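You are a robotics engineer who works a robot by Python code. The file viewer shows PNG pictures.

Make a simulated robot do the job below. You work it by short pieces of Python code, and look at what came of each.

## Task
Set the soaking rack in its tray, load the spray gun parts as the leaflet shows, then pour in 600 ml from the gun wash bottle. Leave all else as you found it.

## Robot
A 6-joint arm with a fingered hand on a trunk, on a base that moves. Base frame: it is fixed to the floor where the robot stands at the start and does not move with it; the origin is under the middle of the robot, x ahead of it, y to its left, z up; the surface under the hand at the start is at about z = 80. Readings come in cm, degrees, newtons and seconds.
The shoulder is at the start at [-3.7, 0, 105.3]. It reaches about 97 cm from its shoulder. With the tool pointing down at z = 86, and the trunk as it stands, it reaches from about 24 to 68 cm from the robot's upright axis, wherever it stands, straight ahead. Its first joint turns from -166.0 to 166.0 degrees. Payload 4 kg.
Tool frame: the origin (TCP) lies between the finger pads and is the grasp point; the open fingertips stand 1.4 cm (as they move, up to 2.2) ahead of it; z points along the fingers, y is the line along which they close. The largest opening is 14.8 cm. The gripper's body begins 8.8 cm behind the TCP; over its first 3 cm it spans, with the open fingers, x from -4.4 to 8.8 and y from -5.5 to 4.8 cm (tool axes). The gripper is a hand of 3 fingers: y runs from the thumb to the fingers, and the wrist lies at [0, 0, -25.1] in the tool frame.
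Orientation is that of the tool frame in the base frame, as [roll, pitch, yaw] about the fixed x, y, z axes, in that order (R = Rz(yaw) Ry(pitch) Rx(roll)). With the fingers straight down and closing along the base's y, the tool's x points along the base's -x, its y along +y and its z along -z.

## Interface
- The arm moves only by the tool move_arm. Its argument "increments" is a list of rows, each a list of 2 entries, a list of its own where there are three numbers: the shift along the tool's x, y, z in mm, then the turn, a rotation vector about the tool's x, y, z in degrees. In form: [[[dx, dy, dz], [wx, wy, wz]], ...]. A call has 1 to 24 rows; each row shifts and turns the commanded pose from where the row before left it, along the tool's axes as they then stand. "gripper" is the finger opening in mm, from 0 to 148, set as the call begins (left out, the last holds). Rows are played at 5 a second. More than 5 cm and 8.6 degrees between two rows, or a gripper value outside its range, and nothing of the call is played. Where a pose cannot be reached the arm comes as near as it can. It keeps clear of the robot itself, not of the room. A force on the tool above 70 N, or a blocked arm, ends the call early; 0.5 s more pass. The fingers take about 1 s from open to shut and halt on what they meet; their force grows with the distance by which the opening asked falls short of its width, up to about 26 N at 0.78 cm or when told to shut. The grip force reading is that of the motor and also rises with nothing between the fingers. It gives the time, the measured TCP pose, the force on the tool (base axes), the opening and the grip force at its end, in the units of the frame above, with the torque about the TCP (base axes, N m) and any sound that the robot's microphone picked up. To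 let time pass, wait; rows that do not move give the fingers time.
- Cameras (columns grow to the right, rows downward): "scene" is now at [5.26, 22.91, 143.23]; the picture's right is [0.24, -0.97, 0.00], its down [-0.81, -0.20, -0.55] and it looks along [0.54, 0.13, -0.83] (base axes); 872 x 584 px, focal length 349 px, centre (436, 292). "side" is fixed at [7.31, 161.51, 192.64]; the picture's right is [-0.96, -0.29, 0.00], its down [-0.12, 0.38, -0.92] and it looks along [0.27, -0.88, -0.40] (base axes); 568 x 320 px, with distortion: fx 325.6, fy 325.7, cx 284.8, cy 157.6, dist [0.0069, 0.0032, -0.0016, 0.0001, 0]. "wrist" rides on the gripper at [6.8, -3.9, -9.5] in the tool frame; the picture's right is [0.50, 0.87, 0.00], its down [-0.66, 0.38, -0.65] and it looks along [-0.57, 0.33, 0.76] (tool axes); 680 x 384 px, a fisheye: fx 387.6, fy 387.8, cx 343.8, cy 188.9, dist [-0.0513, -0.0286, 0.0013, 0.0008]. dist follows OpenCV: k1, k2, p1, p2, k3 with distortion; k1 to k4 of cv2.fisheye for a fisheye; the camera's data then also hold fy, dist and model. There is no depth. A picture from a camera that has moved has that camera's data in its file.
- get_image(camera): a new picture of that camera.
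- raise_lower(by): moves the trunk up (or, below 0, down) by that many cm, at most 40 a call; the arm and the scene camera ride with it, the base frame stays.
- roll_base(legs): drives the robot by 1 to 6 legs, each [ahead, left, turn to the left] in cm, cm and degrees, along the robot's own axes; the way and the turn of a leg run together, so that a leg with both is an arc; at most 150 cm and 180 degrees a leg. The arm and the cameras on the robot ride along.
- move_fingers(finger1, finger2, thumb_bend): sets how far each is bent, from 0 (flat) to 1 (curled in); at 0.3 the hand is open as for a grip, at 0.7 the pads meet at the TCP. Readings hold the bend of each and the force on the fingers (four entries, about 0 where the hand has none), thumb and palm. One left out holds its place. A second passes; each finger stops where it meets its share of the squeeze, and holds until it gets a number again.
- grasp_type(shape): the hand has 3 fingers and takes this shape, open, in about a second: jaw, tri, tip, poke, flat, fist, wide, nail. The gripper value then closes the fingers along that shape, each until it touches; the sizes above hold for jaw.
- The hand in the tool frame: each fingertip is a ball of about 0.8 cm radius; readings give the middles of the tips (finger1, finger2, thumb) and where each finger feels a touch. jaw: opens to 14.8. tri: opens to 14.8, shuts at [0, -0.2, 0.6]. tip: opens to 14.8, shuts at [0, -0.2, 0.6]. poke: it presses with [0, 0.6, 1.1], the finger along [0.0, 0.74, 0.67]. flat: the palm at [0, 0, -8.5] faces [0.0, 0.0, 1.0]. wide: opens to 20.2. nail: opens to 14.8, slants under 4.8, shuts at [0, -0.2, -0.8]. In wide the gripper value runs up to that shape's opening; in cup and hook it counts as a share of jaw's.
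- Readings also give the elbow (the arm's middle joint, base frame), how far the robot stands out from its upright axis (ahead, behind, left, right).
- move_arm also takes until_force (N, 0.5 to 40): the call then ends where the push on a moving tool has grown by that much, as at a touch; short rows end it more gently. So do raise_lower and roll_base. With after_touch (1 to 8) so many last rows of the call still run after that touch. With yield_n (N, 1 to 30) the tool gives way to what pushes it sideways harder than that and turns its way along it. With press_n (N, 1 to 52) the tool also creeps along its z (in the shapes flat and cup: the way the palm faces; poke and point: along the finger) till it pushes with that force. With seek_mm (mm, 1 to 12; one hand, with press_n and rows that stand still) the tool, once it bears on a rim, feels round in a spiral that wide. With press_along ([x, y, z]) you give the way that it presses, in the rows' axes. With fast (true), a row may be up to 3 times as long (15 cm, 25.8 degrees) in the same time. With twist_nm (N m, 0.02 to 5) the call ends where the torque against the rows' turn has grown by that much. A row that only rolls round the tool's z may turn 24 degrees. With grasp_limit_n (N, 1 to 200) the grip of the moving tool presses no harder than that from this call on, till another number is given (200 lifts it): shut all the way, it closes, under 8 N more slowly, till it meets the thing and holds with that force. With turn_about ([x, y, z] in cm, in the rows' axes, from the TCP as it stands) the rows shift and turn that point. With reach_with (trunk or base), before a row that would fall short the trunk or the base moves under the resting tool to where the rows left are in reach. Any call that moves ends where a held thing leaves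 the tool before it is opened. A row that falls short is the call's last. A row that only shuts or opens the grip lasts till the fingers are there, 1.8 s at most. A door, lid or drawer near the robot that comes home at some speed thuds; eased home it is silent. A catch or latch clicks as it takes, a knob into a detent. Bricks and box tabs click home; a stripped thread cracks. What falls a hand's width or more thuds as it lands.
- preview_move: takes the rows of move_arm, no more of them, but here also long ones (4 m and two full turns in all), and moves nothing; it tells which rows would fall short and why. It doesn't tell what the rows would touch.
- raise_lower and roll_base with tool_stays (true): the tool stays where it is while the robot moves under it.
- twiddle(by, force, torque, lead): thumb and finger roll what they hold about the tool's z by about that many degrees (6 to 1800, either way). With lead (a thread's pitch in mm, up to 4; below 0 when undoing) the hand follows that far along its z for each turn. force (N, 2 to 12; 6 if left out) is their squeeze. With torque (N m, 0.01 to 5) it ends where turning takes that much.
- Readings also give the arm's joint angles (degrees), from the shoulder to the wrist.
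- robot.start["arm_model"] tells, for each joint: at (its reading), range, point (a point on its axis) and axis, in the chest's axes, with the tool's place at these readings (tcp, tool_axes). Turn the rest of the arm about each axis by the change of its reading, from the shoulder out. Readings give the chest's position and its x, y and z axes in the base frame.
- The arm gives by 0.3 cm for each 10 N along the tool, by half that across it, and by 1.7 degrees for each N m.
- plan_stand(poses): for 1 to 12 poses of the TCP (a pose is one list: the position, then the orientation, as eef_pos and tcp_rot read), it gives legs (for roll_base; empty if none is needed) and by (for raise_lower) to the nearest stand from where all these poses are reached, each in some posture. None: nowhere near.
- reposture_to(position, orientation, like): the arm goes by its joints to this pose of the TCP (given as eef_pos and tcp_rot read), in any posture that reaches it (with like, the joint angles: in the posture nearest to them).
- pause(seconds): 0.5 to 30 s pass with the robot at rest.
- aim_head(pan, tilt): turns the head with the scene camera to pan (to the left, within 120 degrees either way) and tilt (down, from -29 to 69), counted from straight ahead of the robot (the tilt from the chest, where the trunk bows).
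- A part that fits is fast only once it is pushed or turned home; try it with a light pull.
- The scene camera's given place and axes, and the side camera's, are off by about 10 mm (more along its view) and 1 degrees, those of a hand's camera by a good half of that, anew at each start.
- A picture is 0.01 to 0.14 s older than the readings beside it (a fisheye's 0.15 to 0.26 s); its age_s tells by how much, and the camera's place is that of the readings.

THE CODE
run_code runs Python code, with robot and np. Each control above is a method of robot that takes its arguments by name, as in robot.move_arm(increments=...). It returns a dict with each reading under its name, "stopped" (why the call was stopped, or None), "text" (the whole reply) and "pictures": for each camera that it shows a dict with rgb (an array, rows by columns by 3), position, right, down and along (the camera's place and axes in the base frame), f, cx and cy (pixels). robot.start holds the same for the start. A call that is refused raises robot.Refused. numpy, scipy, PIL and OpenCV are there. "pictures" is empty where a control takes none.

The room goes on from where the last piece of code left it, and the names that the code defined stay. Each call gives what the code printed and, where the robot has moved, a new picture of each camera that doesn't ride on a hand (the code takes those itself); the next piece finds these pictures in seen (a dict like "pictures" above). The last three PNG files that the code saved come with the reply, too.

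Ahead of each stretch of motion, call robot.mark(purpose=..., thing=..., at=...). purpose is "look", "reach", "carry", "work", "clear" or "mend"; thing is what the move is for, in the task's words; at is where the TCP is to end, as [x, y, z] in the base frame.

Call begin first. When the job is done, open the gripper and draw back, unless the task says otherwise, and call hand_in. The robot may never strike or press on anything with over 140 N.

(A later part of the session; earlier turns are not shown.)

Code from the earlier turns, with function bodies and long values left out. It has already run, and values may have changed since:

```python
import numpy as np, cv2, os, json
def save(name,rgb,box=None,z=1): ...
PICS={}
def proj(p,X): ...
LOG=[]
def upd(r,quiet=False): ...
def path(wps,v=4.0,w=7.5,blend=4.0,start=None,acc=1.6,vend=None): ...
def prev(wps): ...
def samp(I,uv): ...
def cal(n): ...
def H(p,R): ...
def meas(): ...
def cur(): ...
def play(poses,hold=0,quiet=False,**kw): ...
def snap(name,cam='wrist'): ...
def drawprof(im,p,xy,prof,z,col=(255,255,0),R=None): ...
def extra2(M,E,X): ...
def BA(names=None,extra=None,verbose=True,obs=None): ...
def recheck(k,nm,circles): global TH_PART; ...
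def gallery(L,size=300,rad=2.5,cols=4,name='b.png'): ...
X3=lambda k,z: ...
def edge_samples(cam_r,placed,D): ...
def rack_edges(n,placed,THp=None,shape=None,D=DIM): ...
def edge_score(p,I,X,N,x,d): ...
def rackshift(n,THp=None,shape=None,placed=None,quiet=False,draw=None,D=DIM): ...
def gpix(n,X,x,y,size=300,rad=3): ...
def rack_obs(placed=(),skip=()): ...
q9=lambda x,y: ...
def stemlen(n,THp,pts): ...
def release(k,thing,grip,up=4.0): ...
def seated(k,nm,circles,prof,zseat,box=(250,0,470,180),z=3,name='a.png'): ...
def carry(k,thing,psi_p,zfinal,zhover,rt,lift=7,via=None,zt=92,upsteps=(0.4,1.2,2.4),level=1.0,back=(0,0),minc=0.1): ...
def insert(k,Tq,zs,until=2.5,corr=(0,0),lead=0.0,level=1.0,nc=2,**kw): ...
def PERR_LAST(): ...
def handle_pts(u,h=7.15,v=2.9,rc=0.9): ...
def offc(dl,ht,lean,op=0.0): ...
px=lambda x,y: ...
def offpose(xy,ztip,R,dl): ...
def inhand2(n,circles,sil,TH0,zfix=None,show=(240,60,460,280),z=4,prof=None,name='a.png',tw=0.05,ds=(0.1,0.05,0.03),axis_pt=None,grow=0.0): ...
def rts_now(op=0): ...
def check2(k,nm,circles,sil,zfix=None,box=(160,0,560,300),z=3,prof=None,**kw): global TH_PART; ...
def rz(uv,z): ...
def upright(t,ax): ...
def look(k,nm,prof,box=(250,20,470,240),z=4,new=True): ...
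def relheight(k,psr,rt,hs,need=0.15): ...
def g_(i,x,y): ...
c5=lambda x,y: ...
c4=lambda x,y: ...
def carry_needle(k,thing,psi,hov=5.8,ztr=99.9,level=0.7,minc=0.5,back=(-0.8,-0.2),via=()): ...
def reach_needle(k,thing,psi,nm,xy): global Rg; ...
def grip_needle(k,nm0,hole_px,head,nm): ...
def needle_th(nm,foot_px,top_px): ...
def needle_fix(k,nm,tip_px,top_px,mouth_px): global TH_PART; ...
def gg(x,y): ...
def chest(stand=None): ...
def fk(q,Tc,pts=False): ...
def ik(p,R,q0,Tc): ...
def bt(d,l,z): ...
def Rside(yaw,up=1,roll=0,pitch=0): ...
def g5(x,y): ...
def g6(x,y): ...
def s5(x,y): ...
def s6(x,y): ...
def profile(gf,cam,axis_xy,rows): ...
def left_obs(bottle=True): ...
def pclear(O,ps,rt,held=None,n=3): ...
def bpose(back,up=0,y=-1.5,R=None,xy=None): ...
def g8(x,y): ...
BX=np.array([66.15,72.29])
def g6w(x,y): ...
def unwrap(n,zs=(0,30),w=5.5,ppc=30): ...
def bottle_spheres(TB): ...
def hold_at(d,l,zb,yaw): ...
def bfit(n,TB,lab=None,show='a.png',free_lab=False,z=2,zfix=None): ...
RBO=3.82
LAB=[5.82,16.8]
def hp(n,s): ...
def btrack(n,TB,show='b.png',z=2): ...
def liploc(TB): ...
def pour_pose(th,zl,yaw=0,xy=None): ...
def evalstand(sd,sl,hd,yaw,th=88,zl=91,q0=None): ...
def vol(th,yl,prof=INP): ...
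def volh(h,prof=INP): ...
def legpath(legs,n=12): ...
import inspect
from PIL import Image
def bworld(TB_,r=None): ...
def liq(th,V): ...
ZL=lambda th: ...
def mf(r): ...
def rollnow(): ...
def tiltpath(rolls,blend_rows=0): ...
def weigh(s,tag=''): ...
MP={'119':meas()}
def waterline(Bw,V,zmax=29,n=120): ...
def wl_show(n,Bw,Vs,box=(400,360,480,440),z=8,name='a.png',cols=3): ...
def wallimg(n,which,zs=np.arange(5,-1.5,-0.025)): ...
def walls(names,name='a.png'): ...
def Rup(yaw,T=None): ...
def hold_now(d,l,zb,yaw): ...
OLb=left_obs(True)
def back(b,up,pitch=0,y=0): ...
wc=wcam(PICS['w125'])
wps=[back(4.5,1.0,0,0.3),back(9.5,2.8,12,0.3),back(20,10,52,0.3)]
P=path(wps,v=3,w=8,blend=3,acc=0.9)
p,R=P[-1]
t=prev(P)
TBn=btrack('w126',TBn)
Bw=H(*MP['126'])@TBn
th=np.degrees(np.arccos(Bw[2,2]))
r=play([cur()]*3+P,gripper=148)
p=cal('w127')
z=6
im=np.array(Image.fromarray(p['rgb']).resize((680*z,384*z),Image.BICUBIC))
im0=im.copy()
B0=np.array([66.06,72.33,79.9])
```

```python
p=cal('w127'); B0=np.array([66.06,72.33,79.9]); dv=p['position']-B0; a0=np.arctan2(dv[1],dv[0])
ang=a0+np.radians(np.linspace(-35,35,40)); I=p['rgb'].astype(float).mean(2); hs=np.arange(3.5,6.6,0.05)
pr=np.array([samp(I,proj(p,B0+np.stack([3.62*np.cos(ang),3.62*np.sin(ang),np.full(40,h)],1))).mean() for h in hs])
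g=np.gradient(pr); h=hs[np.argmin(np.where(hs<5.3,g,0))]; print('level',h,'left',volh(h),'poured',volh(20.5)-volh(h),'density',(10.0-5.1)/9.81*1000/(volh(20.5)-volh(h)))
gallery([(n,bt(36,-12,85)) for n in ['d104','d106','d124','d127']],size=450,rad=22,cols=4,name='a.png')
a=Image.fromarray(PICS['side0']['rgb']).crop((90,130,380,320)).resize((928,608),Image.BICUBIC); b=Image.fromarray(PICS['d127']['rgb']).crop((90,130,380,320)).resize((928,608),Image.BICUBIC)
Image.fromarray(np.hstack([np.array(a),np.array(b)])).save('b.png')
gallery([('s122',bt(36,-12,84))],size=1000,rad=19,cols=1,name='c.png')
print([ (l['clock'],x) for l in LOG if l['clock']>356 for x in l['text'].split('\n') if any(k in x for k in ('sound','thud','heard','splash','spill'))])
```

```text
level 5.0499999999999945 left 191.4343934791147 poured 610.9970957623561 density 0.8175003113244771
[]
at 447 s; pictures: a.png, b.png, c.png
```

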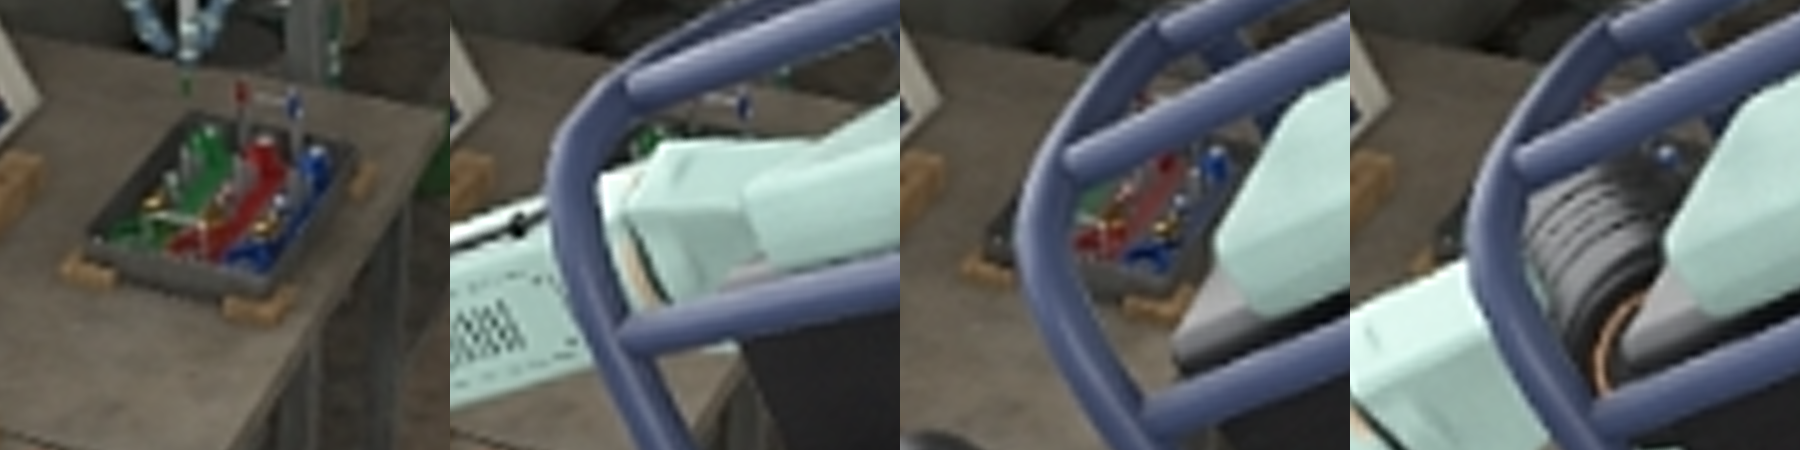

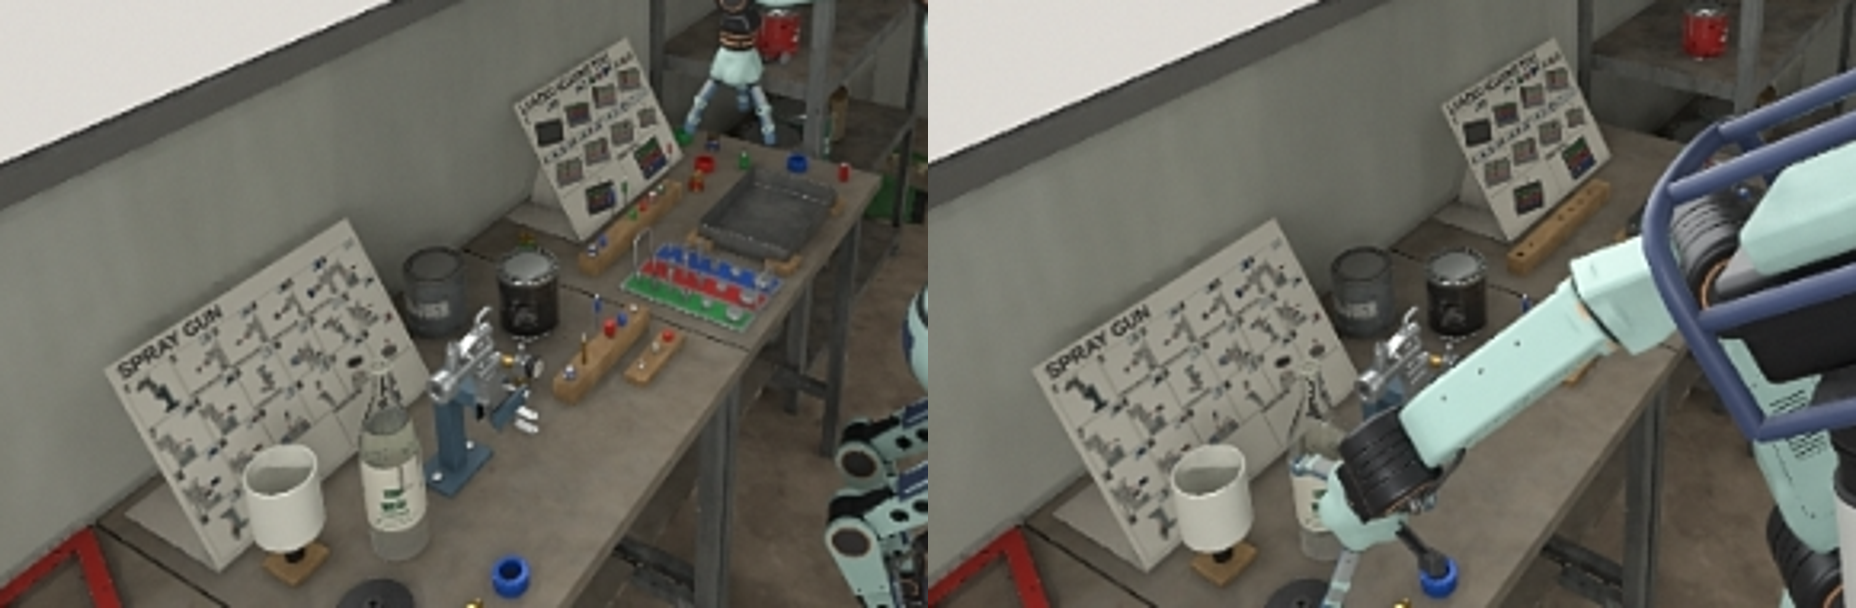

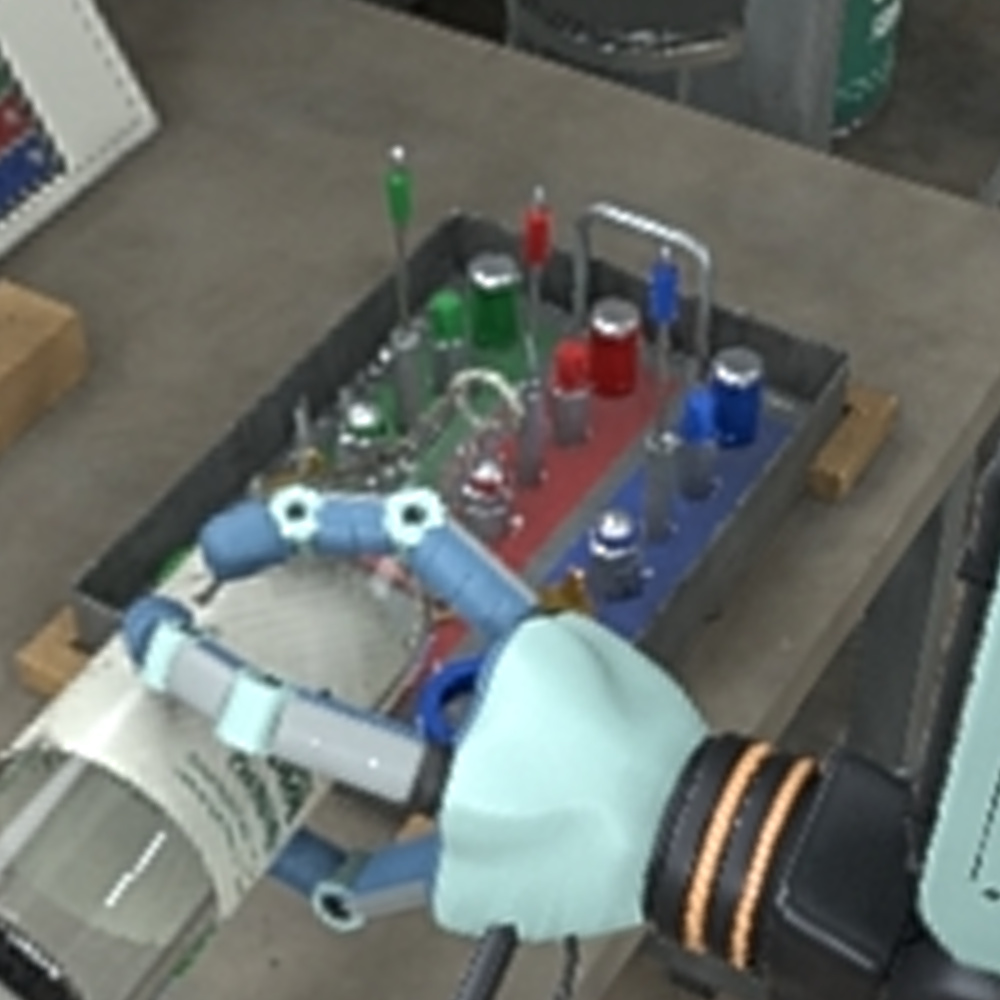

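Request:
hand_in()

```text
Handed in.
```

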